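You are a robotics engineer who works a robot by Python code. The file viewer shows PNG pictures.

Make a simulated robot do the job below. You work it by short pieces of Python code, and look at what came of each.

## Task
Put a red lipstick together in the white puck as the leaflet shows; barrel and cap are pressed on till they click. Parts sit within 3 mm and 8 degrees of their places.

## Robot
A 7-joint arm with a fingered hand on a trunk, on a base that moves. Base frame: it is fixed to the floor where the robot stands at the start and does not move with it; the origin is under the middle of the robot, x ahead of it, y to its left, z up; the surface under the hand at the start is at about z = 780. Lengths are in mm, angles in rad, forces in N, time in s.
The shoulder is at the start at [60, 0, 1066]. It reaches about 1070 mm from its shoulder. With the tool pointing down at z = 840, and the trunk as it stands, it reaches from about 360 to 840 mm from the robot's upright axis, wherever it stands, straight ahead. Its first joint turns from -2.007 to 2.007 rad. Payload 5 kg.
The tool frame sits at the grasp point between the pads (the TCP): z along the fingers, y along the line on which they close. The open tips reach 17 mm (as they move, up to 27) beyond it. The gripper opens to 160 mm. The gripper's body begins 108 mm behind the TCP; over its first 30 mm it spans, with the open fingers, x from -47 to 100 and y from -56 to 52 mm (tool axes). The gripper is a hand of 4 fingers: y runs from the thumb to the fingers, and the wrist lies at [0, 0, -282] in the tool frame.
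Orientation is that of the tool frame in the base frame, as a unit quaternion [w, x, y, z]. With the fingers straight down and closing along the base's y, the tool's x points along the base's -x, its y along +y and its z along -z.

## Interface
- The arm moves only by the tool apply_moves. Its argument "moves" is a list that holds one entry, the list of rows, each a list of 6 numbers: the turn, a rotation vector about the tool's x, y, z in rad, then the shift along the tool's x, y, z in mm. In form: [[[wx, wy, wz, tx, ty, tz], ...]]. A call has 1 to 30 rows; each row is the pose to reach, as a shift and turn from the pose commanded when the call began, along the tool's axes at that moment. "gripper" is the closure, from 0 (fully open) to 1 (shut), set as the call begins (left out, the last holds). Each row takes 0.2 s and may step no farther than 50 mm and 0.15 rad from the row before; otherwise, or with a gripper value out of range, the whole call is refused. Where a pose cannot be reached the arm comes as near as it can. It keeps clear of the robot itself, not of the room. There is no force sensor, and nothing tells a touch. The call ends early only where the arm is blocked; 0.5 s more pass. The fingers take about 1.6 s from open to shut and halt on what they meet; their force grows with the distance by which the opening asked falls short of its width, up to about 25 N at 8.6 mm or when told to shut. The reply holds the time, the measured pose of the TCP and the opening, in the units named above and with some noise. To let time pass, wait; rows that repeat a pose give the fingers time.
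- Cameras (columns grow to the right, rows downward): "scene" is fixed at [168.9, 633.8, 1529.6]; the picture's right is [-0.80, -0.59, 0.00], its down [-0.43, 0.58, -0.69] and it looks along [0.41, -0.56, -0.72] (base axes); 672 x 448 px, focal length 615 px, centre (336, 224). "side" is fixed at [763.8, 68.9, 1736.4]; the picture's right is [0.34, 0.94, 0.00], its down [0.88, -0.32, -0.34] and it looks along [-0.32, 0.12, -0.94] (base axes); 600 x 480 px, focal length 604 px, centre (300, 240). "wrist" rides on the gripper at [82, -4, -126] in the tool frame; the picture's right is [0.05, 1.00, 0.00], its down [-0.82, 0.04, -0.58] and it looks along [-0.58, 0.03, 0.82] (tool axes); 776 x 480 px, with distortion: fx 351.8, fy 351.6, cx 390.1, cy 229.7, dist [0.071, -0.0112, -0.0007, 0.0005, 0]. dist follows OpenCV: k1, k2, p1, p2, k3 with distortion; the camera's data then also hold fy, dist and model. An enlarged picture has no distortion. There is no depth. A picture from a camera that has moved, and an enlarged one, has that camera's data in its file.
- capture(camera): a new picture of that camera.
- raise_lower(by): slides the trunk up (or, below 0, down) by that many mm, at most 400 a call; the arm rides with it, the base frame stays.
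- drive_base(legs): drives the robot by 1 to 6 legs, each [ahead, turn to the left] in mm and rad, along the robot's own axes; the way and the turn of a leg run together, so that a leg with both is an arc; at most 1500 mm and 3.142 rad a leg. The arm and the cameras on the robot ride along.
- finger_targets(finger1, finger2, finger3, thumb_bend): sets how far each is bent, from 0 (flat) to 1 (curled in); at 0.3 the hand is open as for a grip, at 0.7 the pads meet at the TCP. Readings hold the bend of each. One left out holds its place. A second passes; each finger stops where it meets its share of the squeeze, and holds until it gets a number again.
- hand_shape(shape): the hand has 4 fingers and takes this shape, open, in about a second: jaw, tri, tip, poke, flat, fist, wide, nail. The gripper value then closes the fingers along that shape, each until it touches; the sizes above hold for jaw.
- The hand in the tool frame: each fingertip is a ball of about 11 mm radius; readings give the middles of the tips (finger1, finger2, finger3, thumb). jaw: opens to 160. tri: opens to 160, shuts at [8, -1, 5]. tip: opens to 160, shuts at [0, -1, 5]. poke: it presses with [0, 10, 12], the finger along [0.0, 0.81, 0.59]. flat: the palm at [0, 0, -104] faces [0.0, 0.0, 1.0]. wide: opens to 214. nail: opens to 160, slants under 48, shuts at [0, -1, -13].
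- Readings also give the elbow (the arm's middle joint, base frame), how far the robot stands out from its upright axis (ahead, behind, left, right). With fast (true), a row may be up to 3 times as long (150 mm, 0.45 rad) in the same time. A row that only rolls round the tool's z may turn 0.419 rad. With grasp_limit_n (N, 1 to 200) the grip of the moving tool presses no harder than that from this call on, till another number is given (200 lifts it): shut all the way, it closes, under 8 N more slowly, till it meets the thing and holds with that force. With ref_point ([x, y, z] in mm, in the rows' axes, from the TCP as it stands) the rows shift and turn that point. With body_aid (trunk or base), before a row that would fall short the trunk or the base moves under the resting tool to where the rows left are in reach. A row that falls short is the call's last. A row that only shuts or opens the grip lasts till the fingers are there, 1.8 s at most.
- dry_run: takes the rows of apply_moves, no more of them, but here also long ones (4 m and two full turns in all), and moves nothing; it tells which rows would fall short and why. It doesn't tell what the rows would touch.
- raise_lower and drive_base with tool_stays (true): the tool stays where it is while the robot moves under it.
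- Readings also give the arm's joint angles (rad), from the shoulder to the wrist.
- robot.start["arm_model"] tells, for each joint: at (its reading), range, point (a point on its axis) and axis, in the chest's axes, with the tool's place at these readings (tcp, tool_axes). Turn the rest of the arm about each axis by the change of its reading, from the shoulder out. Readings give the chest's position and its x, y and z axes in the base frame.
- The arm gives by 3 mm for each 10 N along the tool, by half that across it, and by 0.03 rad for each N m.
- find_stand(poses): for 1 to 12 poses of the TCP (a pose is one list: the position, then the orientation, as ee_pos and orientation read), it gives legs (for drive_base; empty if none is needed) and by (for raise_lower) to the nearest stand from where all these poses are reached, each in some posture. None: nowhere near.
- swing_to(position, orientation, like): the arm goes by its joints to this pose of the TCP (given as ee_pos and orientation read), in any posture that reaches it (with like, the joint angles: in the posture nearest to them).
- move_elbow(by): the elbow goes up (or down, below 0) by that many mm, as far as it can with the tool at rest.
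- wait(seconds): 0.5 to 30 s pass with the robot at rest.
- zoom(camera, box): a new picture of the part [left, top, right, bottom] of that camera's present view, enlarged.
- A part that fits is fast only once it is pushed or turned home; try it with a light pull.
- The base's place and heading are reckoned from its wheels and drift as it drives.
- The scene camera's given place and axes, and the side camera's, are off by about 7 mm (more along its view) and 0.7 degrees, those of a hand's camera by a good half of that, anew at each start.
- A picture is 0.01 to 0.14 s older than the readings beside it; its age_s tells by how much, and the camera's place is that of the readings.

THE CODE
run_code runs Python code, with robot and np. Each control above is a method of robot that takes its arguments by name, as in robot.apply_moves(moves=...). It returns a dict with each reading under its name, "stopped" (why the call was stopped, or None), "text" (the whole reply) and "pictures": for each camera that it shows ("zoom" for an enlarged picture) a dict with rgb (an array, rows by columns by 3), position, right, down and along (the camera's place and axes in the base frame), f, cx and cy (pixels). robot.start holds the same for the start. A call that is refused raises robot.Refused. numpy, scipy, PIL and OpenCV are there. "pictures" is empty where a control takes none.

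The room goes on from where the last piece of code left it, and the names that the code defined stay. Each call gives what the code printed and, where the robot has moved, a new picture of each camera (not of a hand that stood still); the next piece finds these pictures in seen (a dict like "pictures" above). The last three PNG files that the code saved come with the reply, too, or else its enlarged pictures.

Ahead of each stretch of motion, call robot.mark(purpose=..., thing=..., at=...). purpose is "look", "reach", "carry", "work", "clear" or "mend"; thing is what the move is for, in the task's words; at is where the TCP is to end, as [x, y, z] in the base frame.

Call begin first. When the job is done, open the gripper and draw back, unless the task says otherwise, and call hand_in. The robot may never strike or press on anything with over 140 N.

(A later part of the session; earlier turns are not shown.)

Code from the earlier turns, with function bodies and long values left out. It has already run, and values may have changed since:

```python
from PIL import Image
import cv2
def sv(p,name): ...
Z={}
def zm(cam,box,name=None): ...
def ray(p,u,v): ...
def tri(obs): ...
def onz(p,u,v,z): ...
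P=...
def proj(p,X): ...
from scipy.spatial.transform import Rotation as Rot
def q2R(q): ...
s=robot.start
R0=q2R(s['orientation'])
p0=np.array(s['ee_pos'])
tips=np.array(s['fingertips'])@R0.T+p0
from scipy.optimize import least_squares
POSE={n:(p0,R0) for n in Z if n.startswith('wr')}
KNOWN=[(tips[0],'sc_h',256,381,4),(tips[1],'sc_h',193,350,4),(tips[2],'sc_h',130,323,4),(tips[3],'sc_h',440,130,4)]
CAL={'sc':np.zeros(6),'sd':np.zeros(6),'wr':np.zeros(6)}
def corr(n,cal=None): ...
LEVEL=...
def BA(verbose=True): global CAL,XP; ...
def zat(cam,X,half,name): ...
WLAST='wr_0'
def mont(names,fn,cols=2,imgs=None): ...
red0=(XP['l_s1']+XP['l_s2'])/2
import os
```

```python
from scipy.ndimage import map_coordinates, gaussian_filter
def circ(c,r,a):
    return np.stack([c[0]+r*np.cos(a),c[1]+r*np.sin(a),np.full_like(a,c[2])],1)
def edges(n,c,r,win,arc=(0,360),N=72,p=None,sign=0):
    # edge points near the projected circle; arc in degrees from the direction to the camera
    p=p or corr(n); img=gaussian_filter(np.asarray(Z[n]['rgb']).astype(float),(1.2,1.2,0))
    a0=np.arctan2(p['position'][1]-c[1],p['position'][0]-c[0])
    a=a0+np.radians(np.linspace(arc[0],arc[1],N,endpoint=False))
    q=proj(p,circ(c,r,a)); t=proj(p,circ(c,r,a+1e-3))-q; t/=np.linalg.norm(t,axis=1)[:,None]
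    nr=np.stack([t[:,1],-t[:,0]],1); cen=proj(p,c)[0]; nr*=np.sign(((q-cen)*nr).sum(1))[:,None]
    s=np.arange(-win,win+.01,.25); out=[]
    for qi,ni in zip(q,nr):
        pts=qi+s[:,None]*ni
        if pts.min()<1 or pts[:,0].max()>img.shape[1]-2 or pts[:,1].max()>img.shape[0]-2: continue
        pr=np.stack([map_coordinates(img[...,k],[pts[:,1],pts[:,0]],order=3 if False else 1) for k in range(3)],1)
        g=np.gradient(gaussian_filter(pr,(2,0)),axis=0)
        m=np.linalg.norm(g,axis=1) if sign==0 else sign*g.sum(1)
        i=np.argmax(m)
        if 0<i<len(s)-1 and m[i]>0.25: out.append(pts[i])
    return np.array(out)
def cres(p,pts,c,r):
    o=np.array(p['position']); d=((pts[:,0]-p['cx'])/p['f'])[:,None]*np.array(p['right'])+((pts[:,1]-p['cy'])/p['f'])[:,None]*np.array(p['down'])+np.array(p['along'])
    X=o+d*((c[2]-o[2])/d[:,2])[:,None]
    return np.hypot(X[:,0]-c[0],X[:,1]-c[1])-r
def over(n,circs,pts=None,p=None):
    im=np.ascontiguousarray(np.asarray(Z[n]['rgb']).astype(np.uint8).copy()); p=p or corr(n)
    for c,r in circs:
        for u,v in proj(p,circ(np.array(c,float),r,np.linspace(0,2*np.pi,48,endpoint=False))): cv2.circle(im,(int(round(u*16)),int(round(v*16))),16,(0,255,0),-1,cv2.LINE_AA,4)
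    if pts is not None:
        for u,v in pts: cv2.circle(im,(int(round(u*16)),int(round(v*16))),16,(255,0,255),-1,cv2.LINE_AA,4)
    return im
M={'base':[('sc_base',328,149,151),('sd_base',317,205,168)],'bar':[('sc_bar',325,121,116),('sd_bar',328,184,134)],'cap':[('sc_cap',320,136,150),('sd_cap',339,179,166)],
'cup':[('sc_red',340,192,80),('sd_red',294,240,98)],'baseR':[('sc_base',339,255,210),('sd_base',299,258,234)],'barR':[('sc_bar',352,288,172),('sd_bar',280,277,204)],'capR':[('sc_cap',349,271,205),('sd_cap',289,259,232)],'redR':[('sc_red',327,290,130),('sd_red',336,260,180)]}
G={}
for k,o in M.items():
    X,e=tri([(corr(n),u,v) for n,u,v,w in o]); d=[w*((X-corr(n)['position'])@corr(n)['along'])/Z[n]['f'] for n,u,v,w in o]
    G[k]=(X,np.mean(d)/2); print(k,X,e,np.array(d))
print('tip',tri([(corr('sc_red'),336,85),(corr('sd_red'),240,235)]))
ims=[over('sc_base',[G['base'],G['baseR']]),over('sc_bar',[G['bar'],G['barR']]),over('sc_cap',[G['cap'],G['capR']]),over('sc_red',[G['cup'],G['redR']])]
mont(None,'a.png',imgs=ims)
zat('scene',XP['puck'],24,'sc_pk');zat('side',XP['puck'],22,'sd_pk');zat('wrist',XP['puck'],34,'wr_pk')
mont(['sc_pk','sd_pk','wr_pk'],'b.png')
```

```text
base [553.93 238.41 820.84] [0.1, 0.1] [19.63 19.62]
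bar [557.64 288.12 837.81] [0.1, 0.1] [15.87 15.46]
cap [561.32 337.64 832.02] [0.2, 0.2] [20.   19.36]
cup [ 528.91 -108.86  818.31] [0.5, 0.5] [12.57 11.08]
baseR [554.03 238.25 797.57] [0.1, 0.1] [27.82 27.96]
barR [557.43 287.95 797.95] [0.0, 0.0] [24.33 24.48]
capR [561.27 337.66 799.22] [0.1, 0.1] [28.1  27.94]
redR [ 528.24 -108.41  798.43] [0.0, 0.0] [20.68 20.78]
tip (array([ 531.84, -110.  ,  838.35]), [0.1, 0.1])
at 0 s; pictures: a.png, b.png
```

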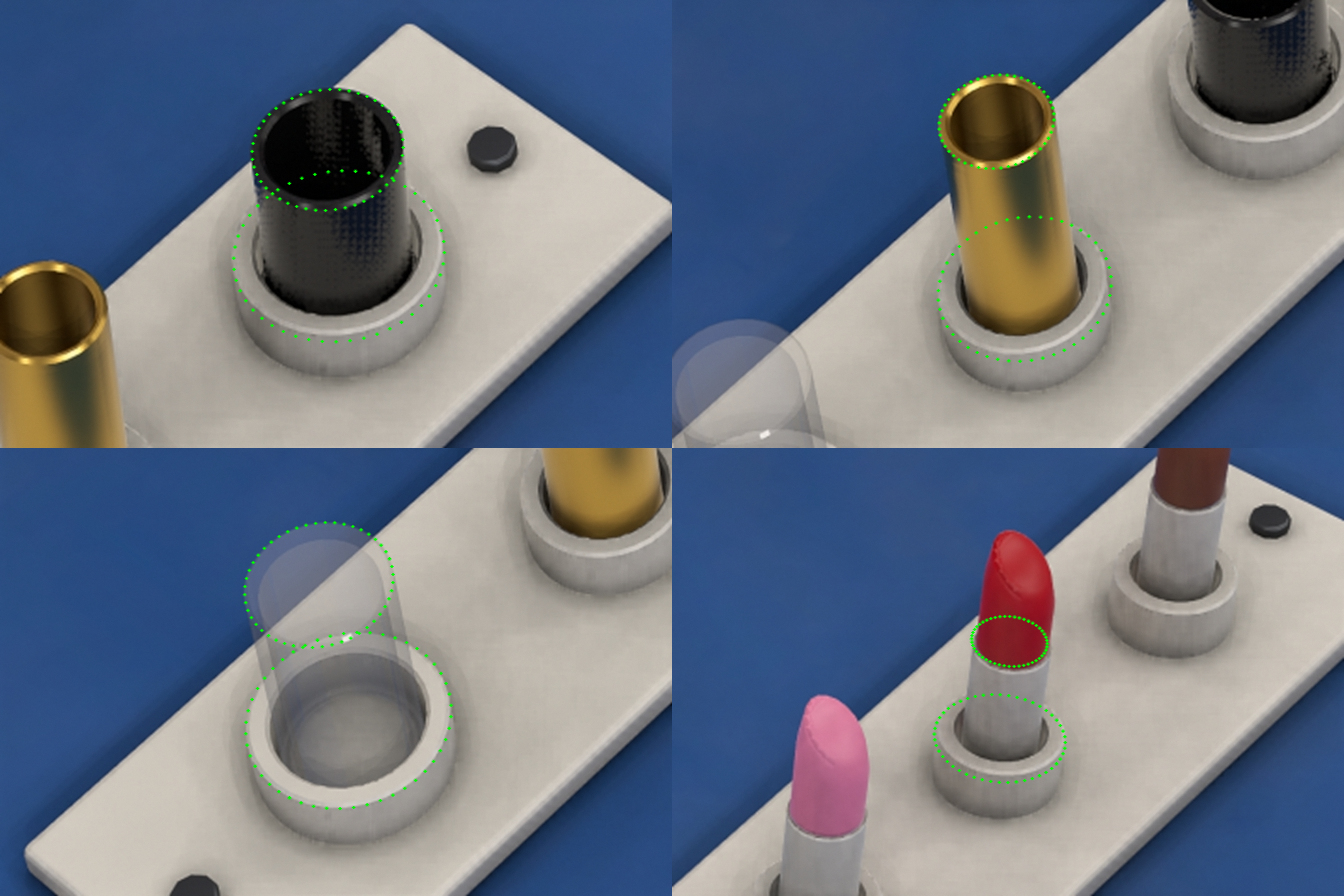

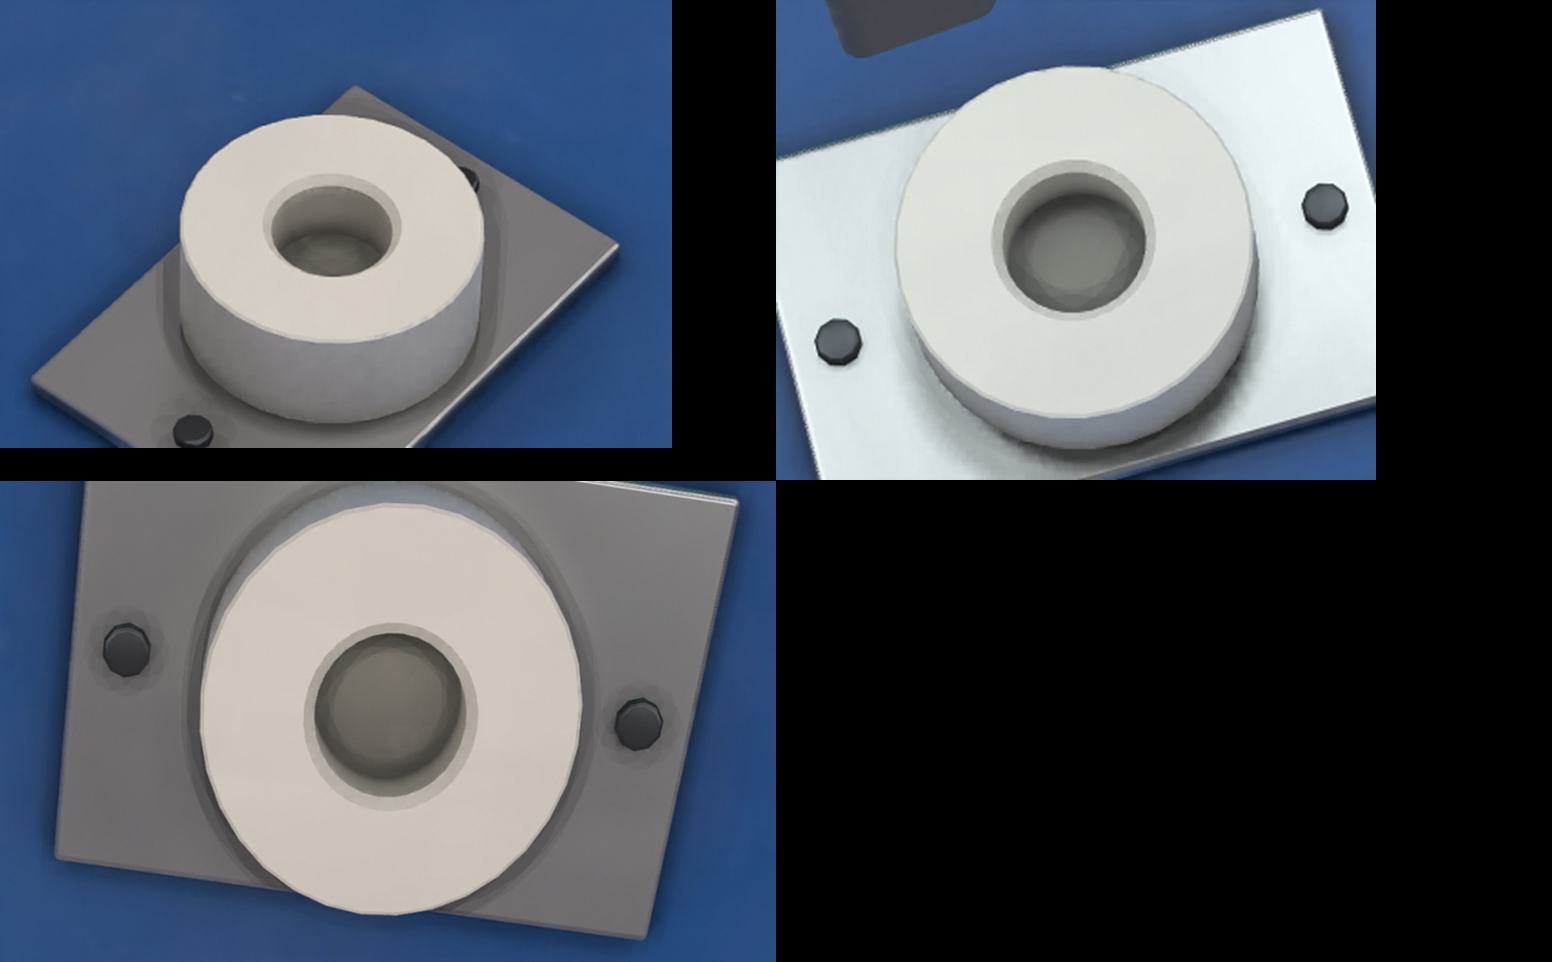

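```python
def fitc(views,c,r,win=5,arc=(0,360),fixz=False,fixr=False,it=3,sign=0):
    c=np.array(c,float)
    for i in range(it):
        E=[(corr(n),edges(n,c,r,win if i==0 else min(win,3),arc,sign=sign)) for n in views]
        def f(x): return np.concatenate([cres(p,e,[x[0],x[1],c[2] if fixz else x[2]],r if fixr else x[3]) for p,e in E if len(e)])
        so=least_squares(f,np.r_[c,r],loss='soft_l1',f_scale=0.08)
        c=np.array([so.x[0],so.x[1],c[2] if fixz else so.x[2]]); r=r if fixr else so.x[3]
    return c,r,float(np.median(np.abs(so.fun))),[len(e) for p,e in E]
V=['sc_pk','sd_pk','wr_pk']
o=fitc(V,XP['puck'],25.7);print('outer',o); G['puck']=o[:2]
o=fitc(V,XP['puck'],11.8,win=3);print('chamfer',o); G['cham']=o[:2]
o=fitc(V,XP['puck']-[0,0,1.5],10.3,win=4,arc=(90,270));print('bore',o); G['bore']=o[:2]
for zf in (795,796,797,798): print(zf,proj(corr('sc_pk'),G['bore'][0]*[1,1,0]+[0,0,zf]+10.3*np.array([.547,-.837,0])),proj(corr('sd_pk'),G['bore'][0]*[1,1,0]+[0,0,zf]+10.3*np.array([-1,.09,0])))
RA=np.array([[0,1,0],[1,0,0],[0,0,-1.]]).T
pc=np.array([531.6,74.9,1049.2]); Rc=np.diag([-1.,1,-1])
def rows_to(poses):
    return [list(map(float,np.r_[Rot.from_matrix(Rc.T@R).as_rotvec(),Rc.T@(np.array(p)-pc)])) for p,R in poses]
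pl=[([554,238,870],RA),([554,238,820],RA),([554,238,870],RA),([523,91,870],RA),([523,91,826],RA),([523,91,900],RA),([561,338,900],RA),([561,338,825],RA),([561,338,900],RA),([528,-108,900],RA),([528,-108,820],RA)]
print(robot.dry_run(moves=[rows_to(pl)])['text'])
```

```text
outer (array([523.21,  91.11, 809.17]), np.float64(25.801584353026513), 0.04975261330915792, [72, 72, 72])
chamfer (array([523.2 ,  91.08, 809.79]), np.float64(11.768001769963481), 0.04570119444690146, [72, 72, 72])
bore (array([523.2 ,  91.09, 808.13]), np.float64(10.324014562489701), 0.034396736048528, [72, 72, 72])
795 [[331.02 236.23]] [[286.96 197.4 ]]
796 [[331.15 232.38]] [[286.52 195.69]]
797 [[331.29 228.54]] [[286.08 193.98]]
798 [[331.42 224.68]] [[285.64 192.27]]
every row is in reach
fingertips at the last pose, as now bent (base frame): [[618.0, -79.0, 813.0], [618.0, -109.0, 813.0], [618.0, -139.0, 813.0], [436.0, -109.0, 816.0]]
at 0 s; pictures: scene, wrist, side
```

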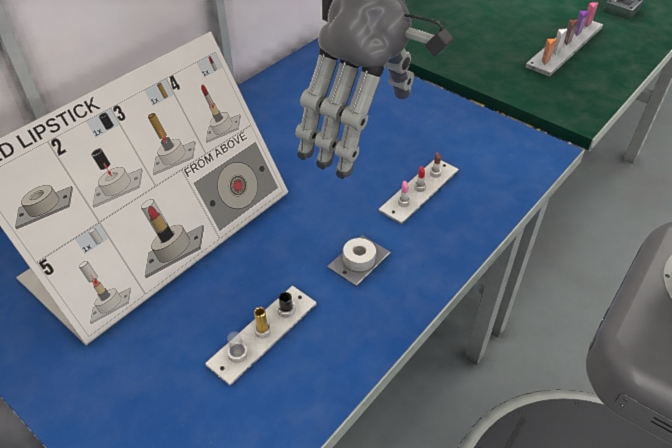

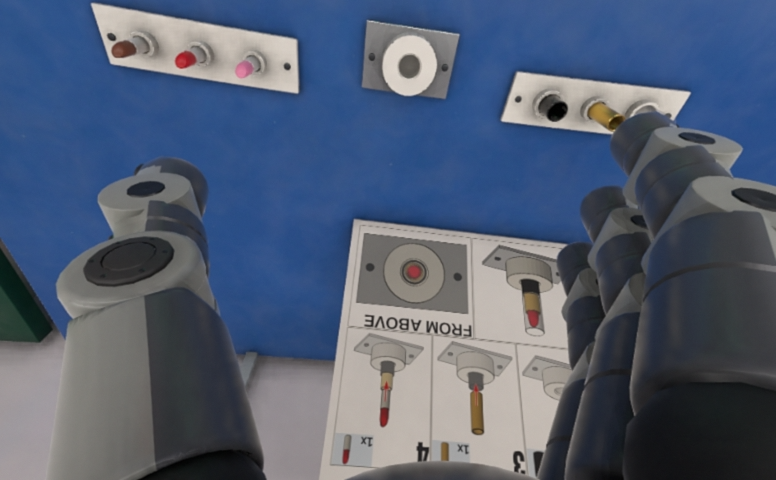

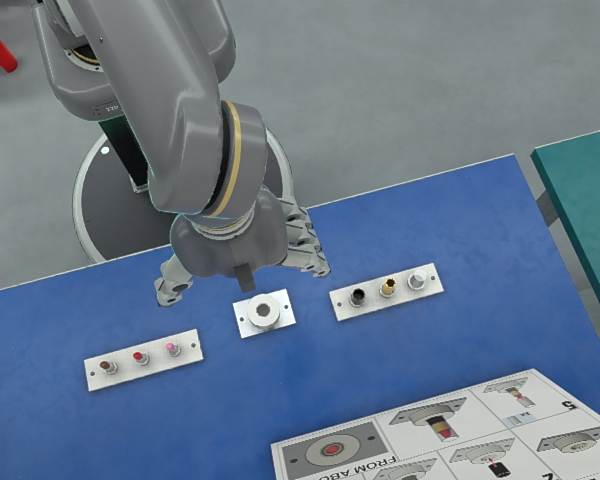

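```python
from scipy.spatial.transform import Slerp
LOG=[]
def note(r):
    global last
    last=r; LOG.append((pc.copy(),Rc.copy(),np.array(r['ee_pos']),q2R(r['orientation']),r['gripper_width'],r['fingertips']))
    e=Rot.from_matrix(q2R(r['orientation'])@Rc.T).as_rotvec()
    print('t',r['time_s'],'cmd',pc,'ee',r['ee_pos'],'rot err',np.round(e*1000,1),'w',r['gripper_width'],'stopped',r['stopped'],'\n tips',r['fingertips'],'bend',r['bend'],'\n q',r['joint angles'],'chest',r['chest position'])
def send(poses,**kw):
    global pc,Rc
    r=robot.apply_moves(moves=[rows_to(poses)],**kw)
    pc=np.array(poses[-1][0],float); Rc=poses[-1][1].copy()
    note(r)
    if r['stopped']: print(r['text'])
    return r
def ease(n): 
    t=np.arange(1,n+1)/n; return 0.5-0.5*np.cos(np.pi*t)
def bez(ctrl,s):
    c=[np.array(x,float) for x in ctrl]
    while len(c)>1: c=[(1-s)*a+s*b for a,b in zip(c[:-1],c[1:])]
    return c[0]
def path(ctrl,n,R=None):
    R=Rc if R is None else R
    sl=Slerp([0,1],Rot.from_matrix([Rc,R]))
    return [(bez([pc]+list(ctrl),s),sl(min(1,s)).as_matrix()) for s in ease(n)]
def wreg(r,name):
    global WLAST
    Z[name]=r['pictures']['wrist']; POSE[name]=(np.array(r['ee_pos']),q2R(r['orientation'])); WLAST=name
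tgt=np.array([554,238.4,865])
robot.mark(purpose='reach',thing='black base',at=tgt.tolist())
r=robot.hand_shape(shape='tip'); note(r)
r=send(path([[554,238.4,960],tgt],18,RA),gripper=0.75)
wreg(r,'wr_1')
```

```text
t 0.9 cmd [ 531.6   74.9 1049.2] ee [531.2, 75.2, 1049.2] rot err [-2.  0.  0.] w 160.1 stopped None 
 tips [[30.0, 123.2, -14.6], [-0.2, 89.5, 6.9], [-30.3, 124.5, -13.5], [0.3, -92.9, 4.4]] bend [0.02, 0.3, 0.02, 0.25] 
 q [-0.14, 0.155, 0.019, 1.803, -0.403, 1.401, -1.812] chest [0.8, 0.4, 1066.0]
t 4.8 cmd [554.  238.4 865. ] ee [555.2, 237.9, 865.7] rot err [-4.2 -1.4  0. ] w 38.9 stopped None 
 tips [[29.9, 124.8, -14.9], [0.3, 29.7, 6.9], [-30.0, 124.6, -15.0], [-0.6, -32.8, 4.7]] bend [0.01, 0.6, 0.01, 0.6] 
 q [-0.543, 0.532, -0.12, 1.772, -0.183, 0.984, 0.124] chest [0.9, 0.6, 1066.0]
Traceback (most recent call last):
  File "code11", line 32, in <module>
    wreg(r,'wr_1')
    ~~~~^^^^^^^^^^
  File "code11", line 27, in wreg
    Z[name]=r['pictures']['wrist']; POSE[name]=(np.array(r['ee_pos']),q2R(r['orientation'])); WLAST=name
            ~~~~~~~~~~~~~^^^^^^^^^
KeyError: 'wrist'
at 5 s; pictures: scene, wrist, side
```

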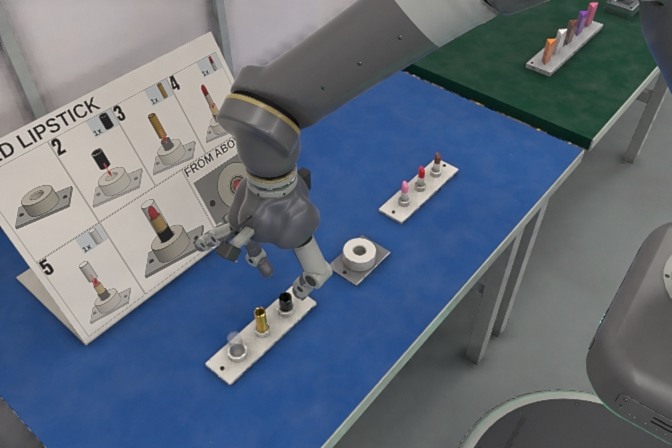

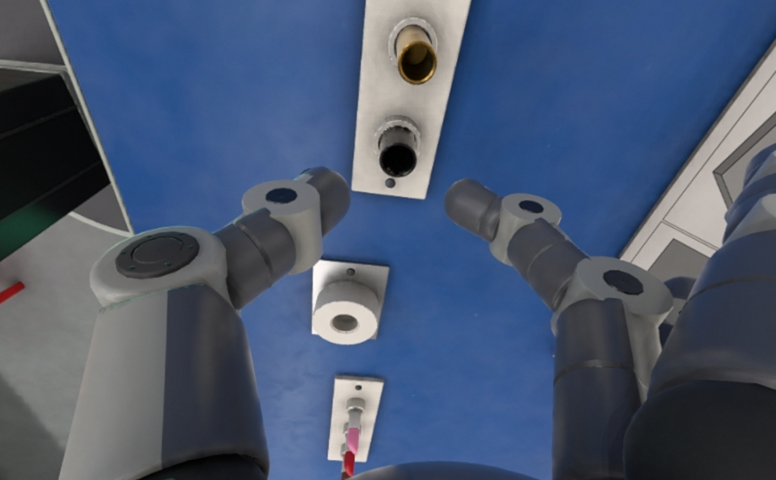

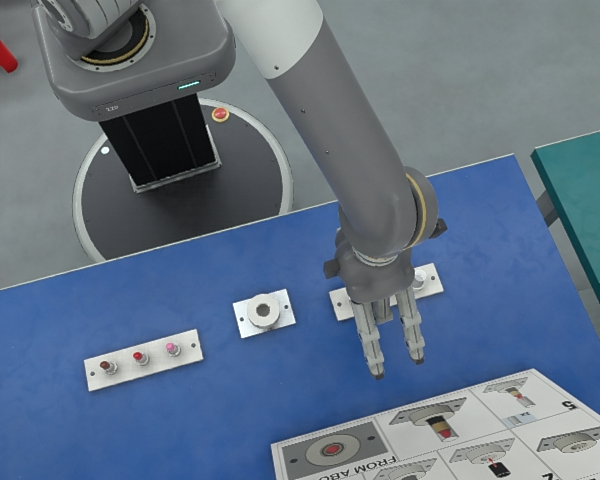

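```python
def wcap(name):
    global WLAST
    r=robot.capture(camera='wrist')
    Z[name]=r['pictures']['wrist']; POSE[name]=(np.array(last['ee_pos']),q2R(last['orientation'])); WLAST=name
    p=Z[name]; pt,Rt=POSE[name]
    return r
r=wcap('wr_1'); print(r.keys())
for n in ['wr_0','wr_1']:
    p=Z[n]; pt,Rt=POSE[n]; print(Rt.T@(p['position']-pt),np.round(Rt.T@np.array([p['right'],p['down'],p['along']]).T,4).ravel().tolist())
zat('wrist',G['base'][0]+[0,-5,-20],50,'wr_1a'); zat('wrist',G['bar'][0]-[0,0,20],45,'wr_1b'); zat('wrist',G['puck'][0]-[0,0,10],50,'wr_1c'); zat('wrist',XP['l_s1']+[0,-30,0],45,'wr_1d')
ims=[over('wr_1a',[G['base'],G['baseR']]),over('wr_1b',[G['bar'],G['barR']]),over('wr_1c',[G['puck'],G['cham']]),over('wr_1d',[G['cup']])]
mont(None,'a.png',imgs=ims)
zm('wrist',[260,130,540,290],'wr_1f'); POSE['wr_1f']=POSE['wr_1']
zm('scene',[225,225,345,335],'sc_1h')
```

```text
dict_keys(['stopped', 'text', 'taken', 'pictures'])
[  81.1    -4.75 -125.69] [0.0526, -0.8159, -0.5759, 0.9987, 0.0412, 0.0327, -0.003, -0.5768, 0.8169]
[  82.47   -4.02 -125.96] [0.0524, -0.8169, -0.5744, 0.9986, 0.043, 0.0299, 0.0002, -0.5752, 0.818]
at 5 s; pictures: a.png, wr_1f.png, sc_1h.png
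```

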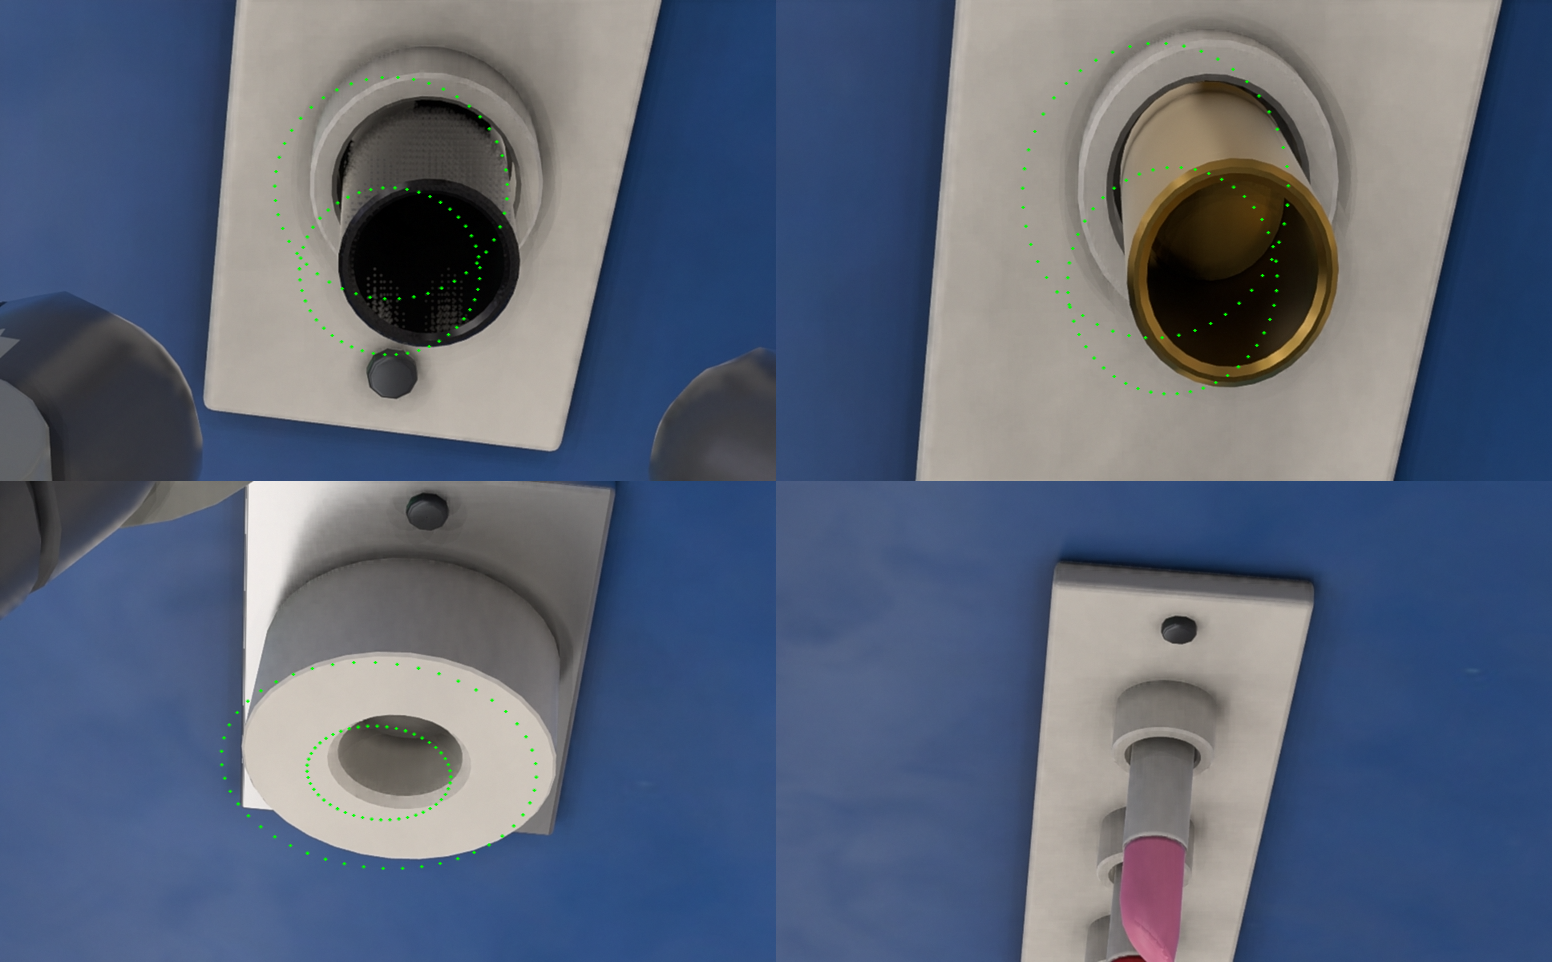

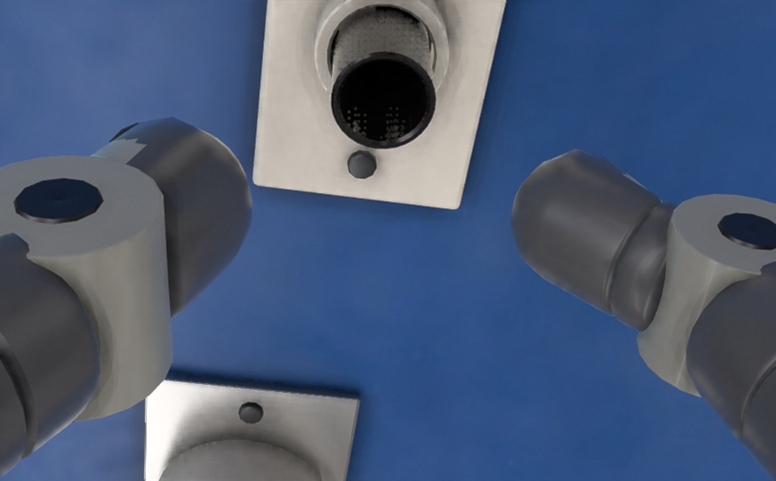

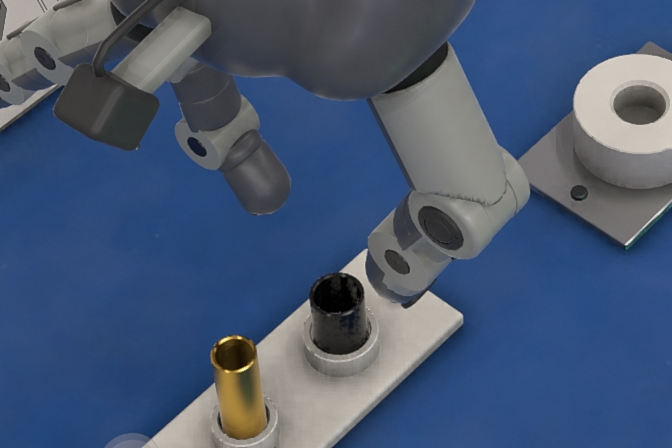

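```python
def circ_px(n,uv,z,r,win=6,arc=(0,360),sign=0):
    c=onz(corr(n),uv[0],uv[1],z)
    c,r,m,k=fitc([n],c,r,win=win,arc=arc,fixz=True,sign=sign,it=4)
    u,v=proj(corr(n),c)[0]
    print(n,'centre',c,'r %.2f'%r,'res %.3f'%m,k,(round(u,1),round(v,1)))
    return (n,u,v),c,r
o1=circ_px('wr_1a',(429,263),820.9,9.85,arc=(60,300))
o2=circ_px('wr_1b',(457,273),837.8,7.85,arc=(70,290))
o3=circ_px('wr_1c',(399,279),809.7,11.77,win=4)
mont(None,'a.png',imgs=[over('wr_1a',[o1[1:]]),over('wr_1b',[o2[1:]]),over('wr_1c',[o3[1:]])])
ft=np.array(last['fingertips']); pt,Rt=POSE['wr_1']; T=ft@Rt.T+pt
print(proj(Z['wr_1f'],T[[1,3]]),proj(corr('wr_1f'),T[[1,3]]),proj(corr('sc_1h'),T[[1,3]]))
zm('wrist',[410,165,520,235],'wr_1g');zm('wrist',[270,155,380,225],'wr_1t')
for n in ['wr_1g','wr_1t']: POSE[n]=POSE['wr_1']
print(proj(Z['wr_1g'],T[1]),proj(Z['wr_1t'],T[3]),Z['wr_1g']['f'],Z['wr_1t']['f'],np.linalg.norm(T-Z['wr_1']['position'],axis=1))
```

```text
wr_1a centre [558.12 239.66 820.9 ] r 9.82 res 0.013 [72] (np.float64(428.4), np.float64(265.0))
wr_1b centre [562.08 288.91 837.8 ] r 7.87 res 0.010 [72] (np.float64(456.0), np.float64(276.0))
wr_1c centre [526.57  93.86 809.7 ] r 11.64 res 0.025 [72] (np.float64(398.8), np.float64(281.8))
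[[546.06 245.62]
 [149.2  240.2 ]] [[555.66 220.81]
 [155.32 212.62]] [[262.02 187.  ]
 [403.3  263.81]]
[[330.8  323.26]] [[311.76 378.49]] 2422.0 2424.8 [178.02 159.81 203.72 157.48]
at 5 s; pictures: a.png, wr_1g.png, wr_1t.png
```

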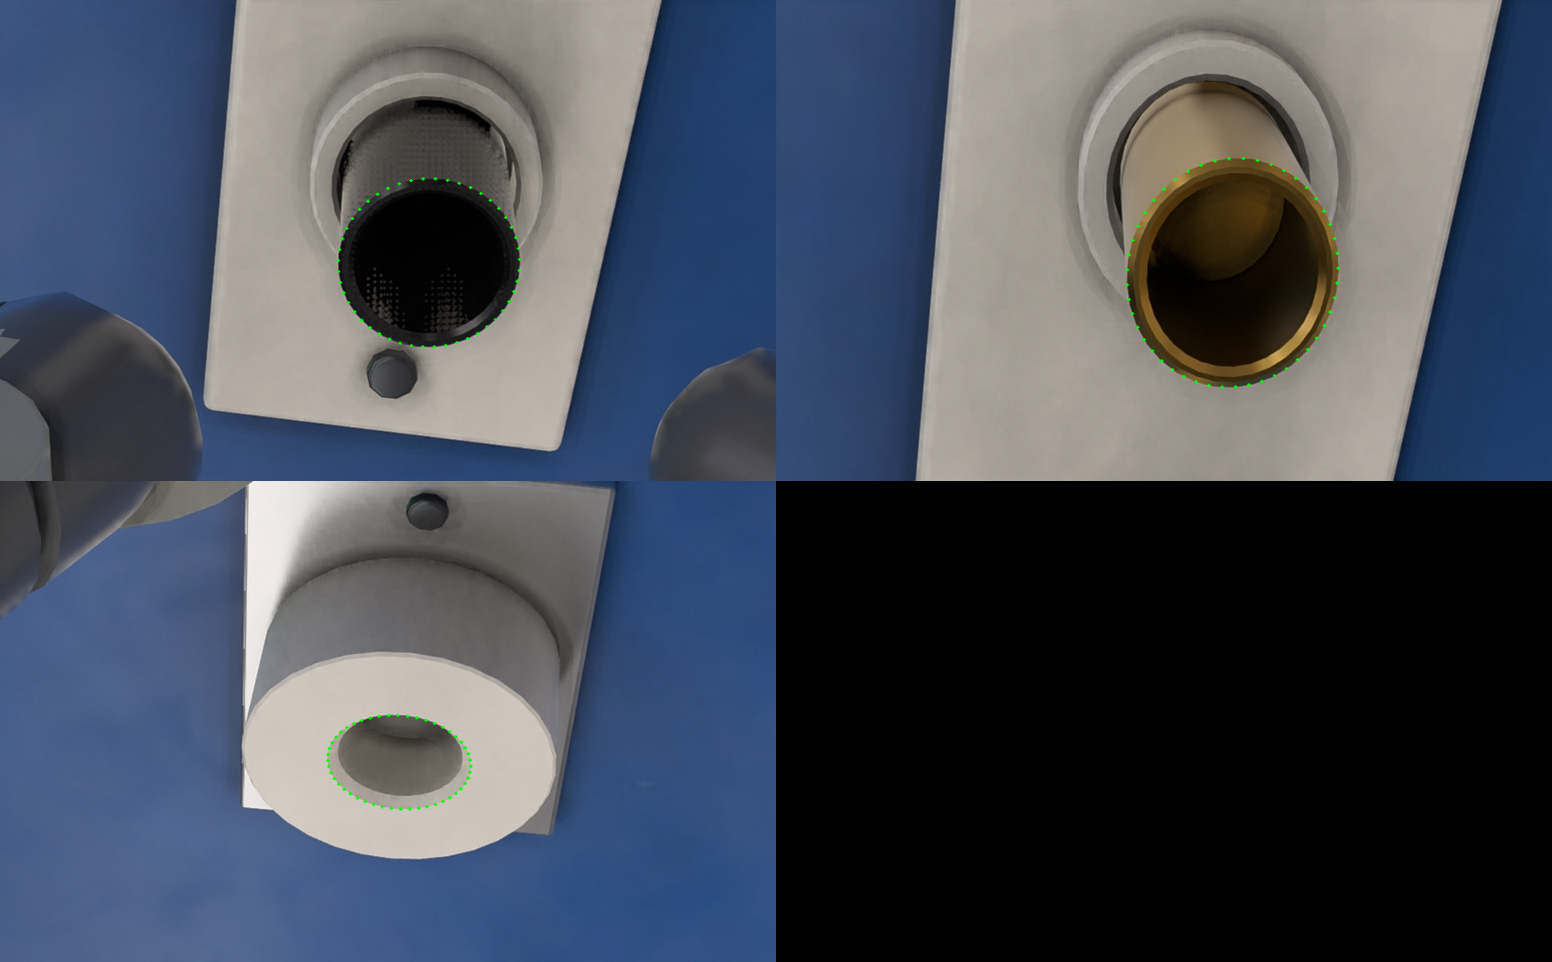

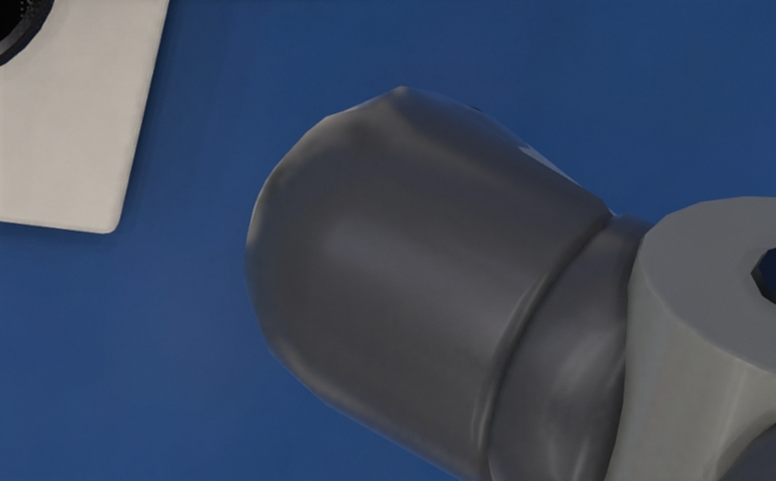

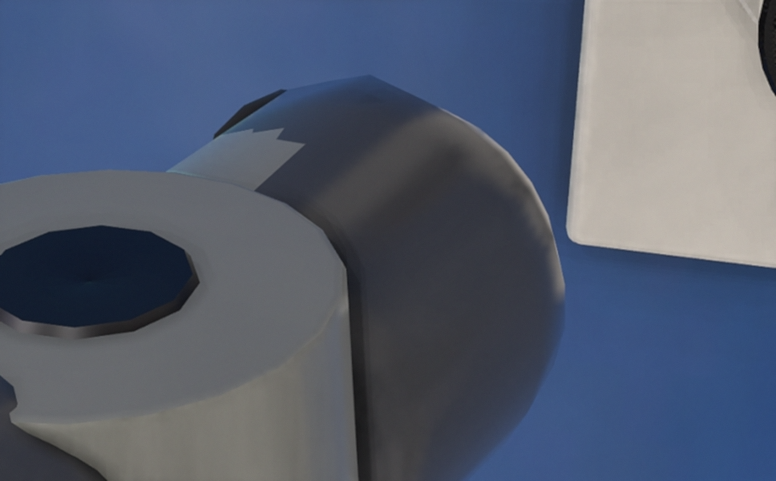

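```python
def pid(n): return n[:4] if n[4:5] not in '0123456789' or n[4:5]=='' else n[:5]
WID={n:('wr_1' if n.startswith('wr_1') else 'wr_0') for n in Z if n.startswith('wr')}
WC={'wr_0':np.zeros(6),'wr_1':np.zeros(6)}
def corr(n,cal=None,wc=None):
    cal=cal or CAL; wc=wc or WC
    p=Z[n];c=cal[n[:2]];q=dict(p)
    if n[:2]=='wr':
        w=wc.get(WID.get(n),np.zeros(6))
        Rt=POSE[n][1]; dR=Rot.from_rotvec(Rt@c[3:]+w[3:]).as_matrix(); dp=Rt@c[:3]+w[:3]
    else:
        dR=Rot.from_rotvec(c[3:]).as_matrix(); dp=c[:3]
    q['position']=np.array(p['position'])+dp
    for k in ['right','down','along']: q[k]=dR@np.array(p[k])
    return q
def pxof(n,X): 
    u,v=proj(corr(n),X)[0]; return (n,u,v)
# rim centres from single-view fits
P['puck']=[circ_px(n,pxof(n,G['cham'][0])[1:],809.7,11.77,win=3)[0] for n in ['sc_pk','sd_pk','wr_pk']]+[o3[0]]
P['base_top']=[('sc_base',328,149.5),circ_px('sd_base',(317,205),820.9,9.85,win=4,arc=(70,290))[0],('wr_r',263,260),o1[0]]
P['bar_top']=[('sc_bar',325,121.5),circ_px('sd_bar',(328,184),837.8,7.85,win=4,arc=(70,290))[0],('wr_r',471,307),o2[0]]
P['cap_top']=[('sc_cap',320,136),('sd_cap',339,179)]
P['r_s1'].append(('wr_1a',392,376)); P['p_s1'].append(('wr_1c',427,29)); P['l_s1'].append(('wr_1d',403,145))
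P['r_c1'].append(('wr_1a',560,452)); P['r_c2'].append(('wr_1a',203,409)); P['p_c1'].append(('wr_1c',552,353)); P['p_c2'].append(('wr_1c',243,326))
KNOWN=KNOWN[:4]+[(T[1],'sc_1h',262,186,3),(T[3],'sc_1h',401,270,4)]
KTOOL=[(np.array([0,29.7,6.9]),'wr_1g',415,260,20),(np.array([0,-32.8,4.7]),'wr_1t',361,295,20)]
MNT=np.array([82.,-4,-126])
def BA(verbose=True,show=None):
    global CAL,XP,WC
    names=list(P); X0=np.array([tri([(corr(n),u,v) for n,u,v in P[k]])[0] for k in names]); wn=list(WC); o=18+6*len(wn)
    def res(x):
        cal={'sc':x[:6],'sd':x[6:12],'wr':x[12:18]}; wc=dict(zip(wn,x[18:o].reshape(-1,6))); X=x[o:].reshape(-1,3); r=[]
        C={}
        def cc(n):
            if n not in C: C[n]=corr(n,cal,wc)
            return C[n]
        for k,Xk in zip(names,X):
            for n,u,v in P[k]: r+=list((proj(cc(n),Xk)[0]-[u,v])/(2.5 if k.startswith('lf') else 2.0 if '_c' in k else 1.0))
        for Xk,n,u,v,sg in KNOWN: r+=list((proj(cc(n),Xk)[0]-[u,v])/sg)
        for Xk,n,u,v,sg in KTOOL:
            Rt=POSE[n][1]; Xw=np.array(Z[n]['position'])+Rt@(Xk-MNT)
            r+=list((proj(corr(n,cal,{'x':0}),Xw)[0]-[u,v])/sg)
        for g in LEVEL:
            z=np.array([X[names.index(k),2] for k in g]); r+=list((z-z.mean())/0.3)
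        for c,sp,sr in [('sc',6,0.009),('sd',6,0.009),('wr',3.5,0.006)]:
            r+=list(cal[c][:3]/sp)+list(cal[c][3:]/sr)
        for w in wc.values(): r+=list(w[:3]/0.5)+list(w[3:]/0.0015)
        return np.array(r)
    x0=np.r_[CAL['sc'],CAL['sd'],CAL['wr'],np.concatenate([WC[k] for k in wn]),X0.ravel()]
    so=least_squares(res,x0,x_scale='jac'); x=so.x
    CAL={'sc':x[:6],'sd':x[6:12],'wr':x[12:18]}; WC=dict(zip(wn,x[18:o].reshape(-1,6))); XP=dict(zip(names,x[o:].reshape(-1,3)))
    sd=np.sqrt(np.diag(np.linalg.inv(so.jac.T@so.jac)))
    if verbose:
        print('cost',2*so.cost,len(so.fun)-len(x))
        for i,c in enumerate(CAL): print(c,CAL[c][:3],np.degrees(CAL[c][3:]),sd[6*i:6*i+3],np.degrees(sd[6*i+3:6*i+6]))
        for k in WC: print(k,WC[k][:3],WC[k][3:]*1000)
        for i,k in enumerate(names):
            if show is None or k in show: print(k,XP[k],sd[o+3*i:o+3+3*i],[np.round(np.linalg.norm(proj(corr(n),XP[k])[0]-[u,v]),1).item() for n,u,v in P[k]])
        for Xk,n,u,v,sg in KNOWN: print(n,proj(corr(n),Xk)[0]-[u,v],end='; ')
        for Xk,n,u,v,sg in KTOOL: print(n,proj(corr(n,CAL,{'x':0}),np.array(Z[n]['position'])+POSE[n][1]@(Xk-MNT))[0]-[u,v],end='; ')
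BA()
```

```text
sc_pk centre [523.25  91.03 809.7 ] r 11.71 res 0.064 [72] (np.float64(331.8), np.float64(223.9))
sd_pk centre [523.15  91.04 809.7 ] r 11.79 res 0.022 [72] (np.float64(297.1), np.float64(239.6))
wr_pk centre [523.26  91.12 809.7 ] r 11.79 res 0.016 [72] (np.float64(390.1), np.float64(237.5))
sd_base centre [553.98 238.46 820.9 ] r 9.90 res 0.012 [72] (np.float64(316.8), np.float64(205.1))
sd_bar centre [557.91 288.06 837.8 ] r 7.69 res 0.067 [72] (np.float64(327.6), np.float64(186.3))
cost 46.706982723324586 117
sc [ 2.52  0.39 11.08] [ 0.14 -0.25 -0.45] [2.92 2.38 2.62] [0.12 0.19 0.2 ]
sd [-4.75 -0.09 -3.12] [-0.12  0.33  0.05] [3.61 3.12 2.55] [0.19 0.22 0.2 ]
wr [-4.68 -3.77  1.6 ] [ 0.16 -0.44 -0.52] [0.74 0.71 1.13] [0.11 0.12 0.2 ]
wr_0 [-0.22  0.04 -0.07] [-0.2   0.89 -1.97]
wr_1 [ 0.06 -0.31  0.06] [-1.39 -0.22  2.67]
base_top [556.02 236.75 817.38] [0.58 0.61 1.1 ] [0.3, 0.4, 0.4, 0.7]
bar_top [559.72 286.6  834.33] [0.63 0.65 1.1 ] [0.2, 0.3, 0.5, 0.1]
cap_top [563.22 336.41 828.81] [0.75 0.73 1.11] [0.3, 0.3]
r_s1 [554.01 206.67 787.39] [0.58 0.62 1.18] [0.3, 0.5, 0.2, 0.2]
r_s2 [565.69 366.33 787.36] [0.87 0.84 1.22] [0.4, 0.4]
l_s1 [536.57 -32.14 787.26] [0.96 0.95 1.21] [1.0, 0.4, 0.3, 0.8]
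l_s2 [ 525.31 -191.5   787.36] [1.43 1.44 1.21] [0.4, 0.1, 0.3]
puck [525.39  88.66 806.28] [0.67 0.68 1.09] [0.5, 0.4, 0.3, 0.9]
r_c1 [578.12 195.19 785.11] [0.61 0.66 1.22] [0.8, 1.9, 1.3, 1.4]
r_c2 [528.49 198.61 784.97] [0.64 0.68 1.21] [1.7, 1.6, 2.2, 0.5]
r_c3 [590.35 374.   785.07] [1.   0.96 1.24] [0.5, 0.5]
r_c4 [541.47 377.59 785.08] [0.94 0.94 1.24] [1.0, 0.4, 0.7]
l_c1 [561.77 -23.96 785.01] [1.01 0.99 1.23] [1.0, 0.6, 0.3]
l_c2 [512.57 -20.39 785.  ] [1.   1.   1.23] [0.3, 1.8, 1.5]
l_c3 [ 500.05 -199.12  785.01] [1.49 1.53 1.23] [1.0, 0.6, 0.6]
l_c4 [ 548.76 -202.46  785.08] [1.5  1.51 1.24] [0.9, 1.0]
p_c1 [551.59  42.32 784.1 ] [0.8 0.8 1.2] [1.0, 2.2, 0.9, 1.4]
p_c2 [492.94  46.48 784.  ] [0.83 0.84 1.19] [2.0, 0.8, 0.3, 1.2]
p_c3 [557.97 131.4  783.99] [0.68 0.69 1.21] [1.0, 1.3, 1.0]
p_c4 [499.35 135.18 783.93] [0.7  0.73 1.2 ] [1.0, 0.6, 0.5]
p_s1 [528.06 125.74 785.23] [0.64 0.66 1.15] [1.3, 0.4, 0.1, 0.9]
p_s2 [522.77  51.78 785.22] [0.78 0.76 1.2 ] [0.2, 0.2]
lf_dot [755.43 114.96 841.86] [1.7  1.58 2.68] [0.6, 0.9, 1.1]
lf_c [717.87  34.84 786.7 ] [1.78 1.8  3.06] [0.4, 0.6, 1.0]
lf_c2 [752.3  452.5  784.49] [2.32 2.48 5.11] [0.1, 0.2]
sc_h [-1.13  1.03]; sc_h [0.54 1.07]; sc_h [0.83 1.01]; sc_h [ 1.28 -1.81]; sc_1h [1.28 1.14]; sc_1h [ 3.24 -5.76]; wr_1g [-13.76   0.74]; wr_1t [-3.95 -2.6 ];
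at 5 s; pictures: none, as the robot has not moved
```

```python
def tool_true(n):
    # tool pose that follows from the fitted wrist camera pose
    w=WC.get(WID[n],np.zeros(6)); p=Z[n]
    Cw=np.array([p['right'],p['down'],p['along']]).T
    Rt=Rot.from_rotvec(w[3:]).as_matrix()@Cw@CM.T
    return np.array(p['position'])+w[:3]-Rt@MNT,Rt
CM=np.mean([POSE[n][1].T@np.array([Z[n]['right'],Z[n]['down'],Z[n]['along']]).T for n in ['wr_0','wr_1']],0)
u_,_,v_=np.linalg.svd(CM); CM=u_@v_
pt,Rt=tool_true('wr_1'); print(pt,pt-pc,Rot.from_matrix(Rt@Rc.T).as_rotvec()*1000)
OFF=pt-pc
def RT(deg): return RA@Rot.from_euler('x',-deg,degrees=True).as_matrix()
GP=np.array([0,-0.5,5.8])
RG=RT(2.9)
tgt=XP['base_top']-[0,0,5.3]-RG@GP-OFF
print(tgt)
robot.mark(purpose='reach',thing='black base',at=tgt.tolist())
r=send(path([tgt+[0,0,22],tgt],8,RG))
def wcap(name):
    global WLAST
    r=robot.capture(camera='wrist')
    Z[name]=r['pictures']['wrist']; POSE[name]=(np.array(last['ee_pos']),q2R(last['orientation'])); WLAST=name; WID[name]=name; WC[name]=np.zeros(6)
_zat=zat
def zat(cam,X,half,name):
    p=_zat(cam,X,half,name)
    if cam=='wrist': WID[name]=WID[WLAST]
    return p
wcap('wr_2')
zat('wrist',XP['base_top']-[0,0,12],70,'wr_2a'); zat('wrist',XP['bar_top']-[0,0,15],55,'wr_2b'); zat('wrist',XP['puck']-[0,0,10],50,'wr_2c'); zat('scene',XP['base_top'],32,'sc_2')
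mont(None,'a.png',imgs=[over('wr_2a',[(XP['base_top'],9.85)]),over('wr_2b',[(XP['bar_top'],7.85)]),over('wr_2c',[(XP['puck'],11.8)]),over('sc_2',[(XP['base_top'],9.85)])])
```

```text
[555.26 238.   865.76] [ 1.26 -0.4   0.76] [-4.74  0.    2.58]
[554.96 237.15 817.14]
t 6.6 cmd [554.96 237.15 817.14] ee [556.8, 235.8, 817.0] rot err [2.8 2.5 0.1] w 39.2 stopped None 
 tips [[29.9, 124.8, -14.9], [0.3, 29.7, 6.9], [-30.0, 124.6, -15.0], [-0.6, -32.8, 4.7]] bend [0.01, 0.6, 0.01, 0.6] 
 q [-0.548, 0.588, -0.115, 1.834, -0.131, 0.789, 0.188] chest [0.7, 0.4, 1066.0]
at 7 s; pictures: scene, wrist, side, a.png
```

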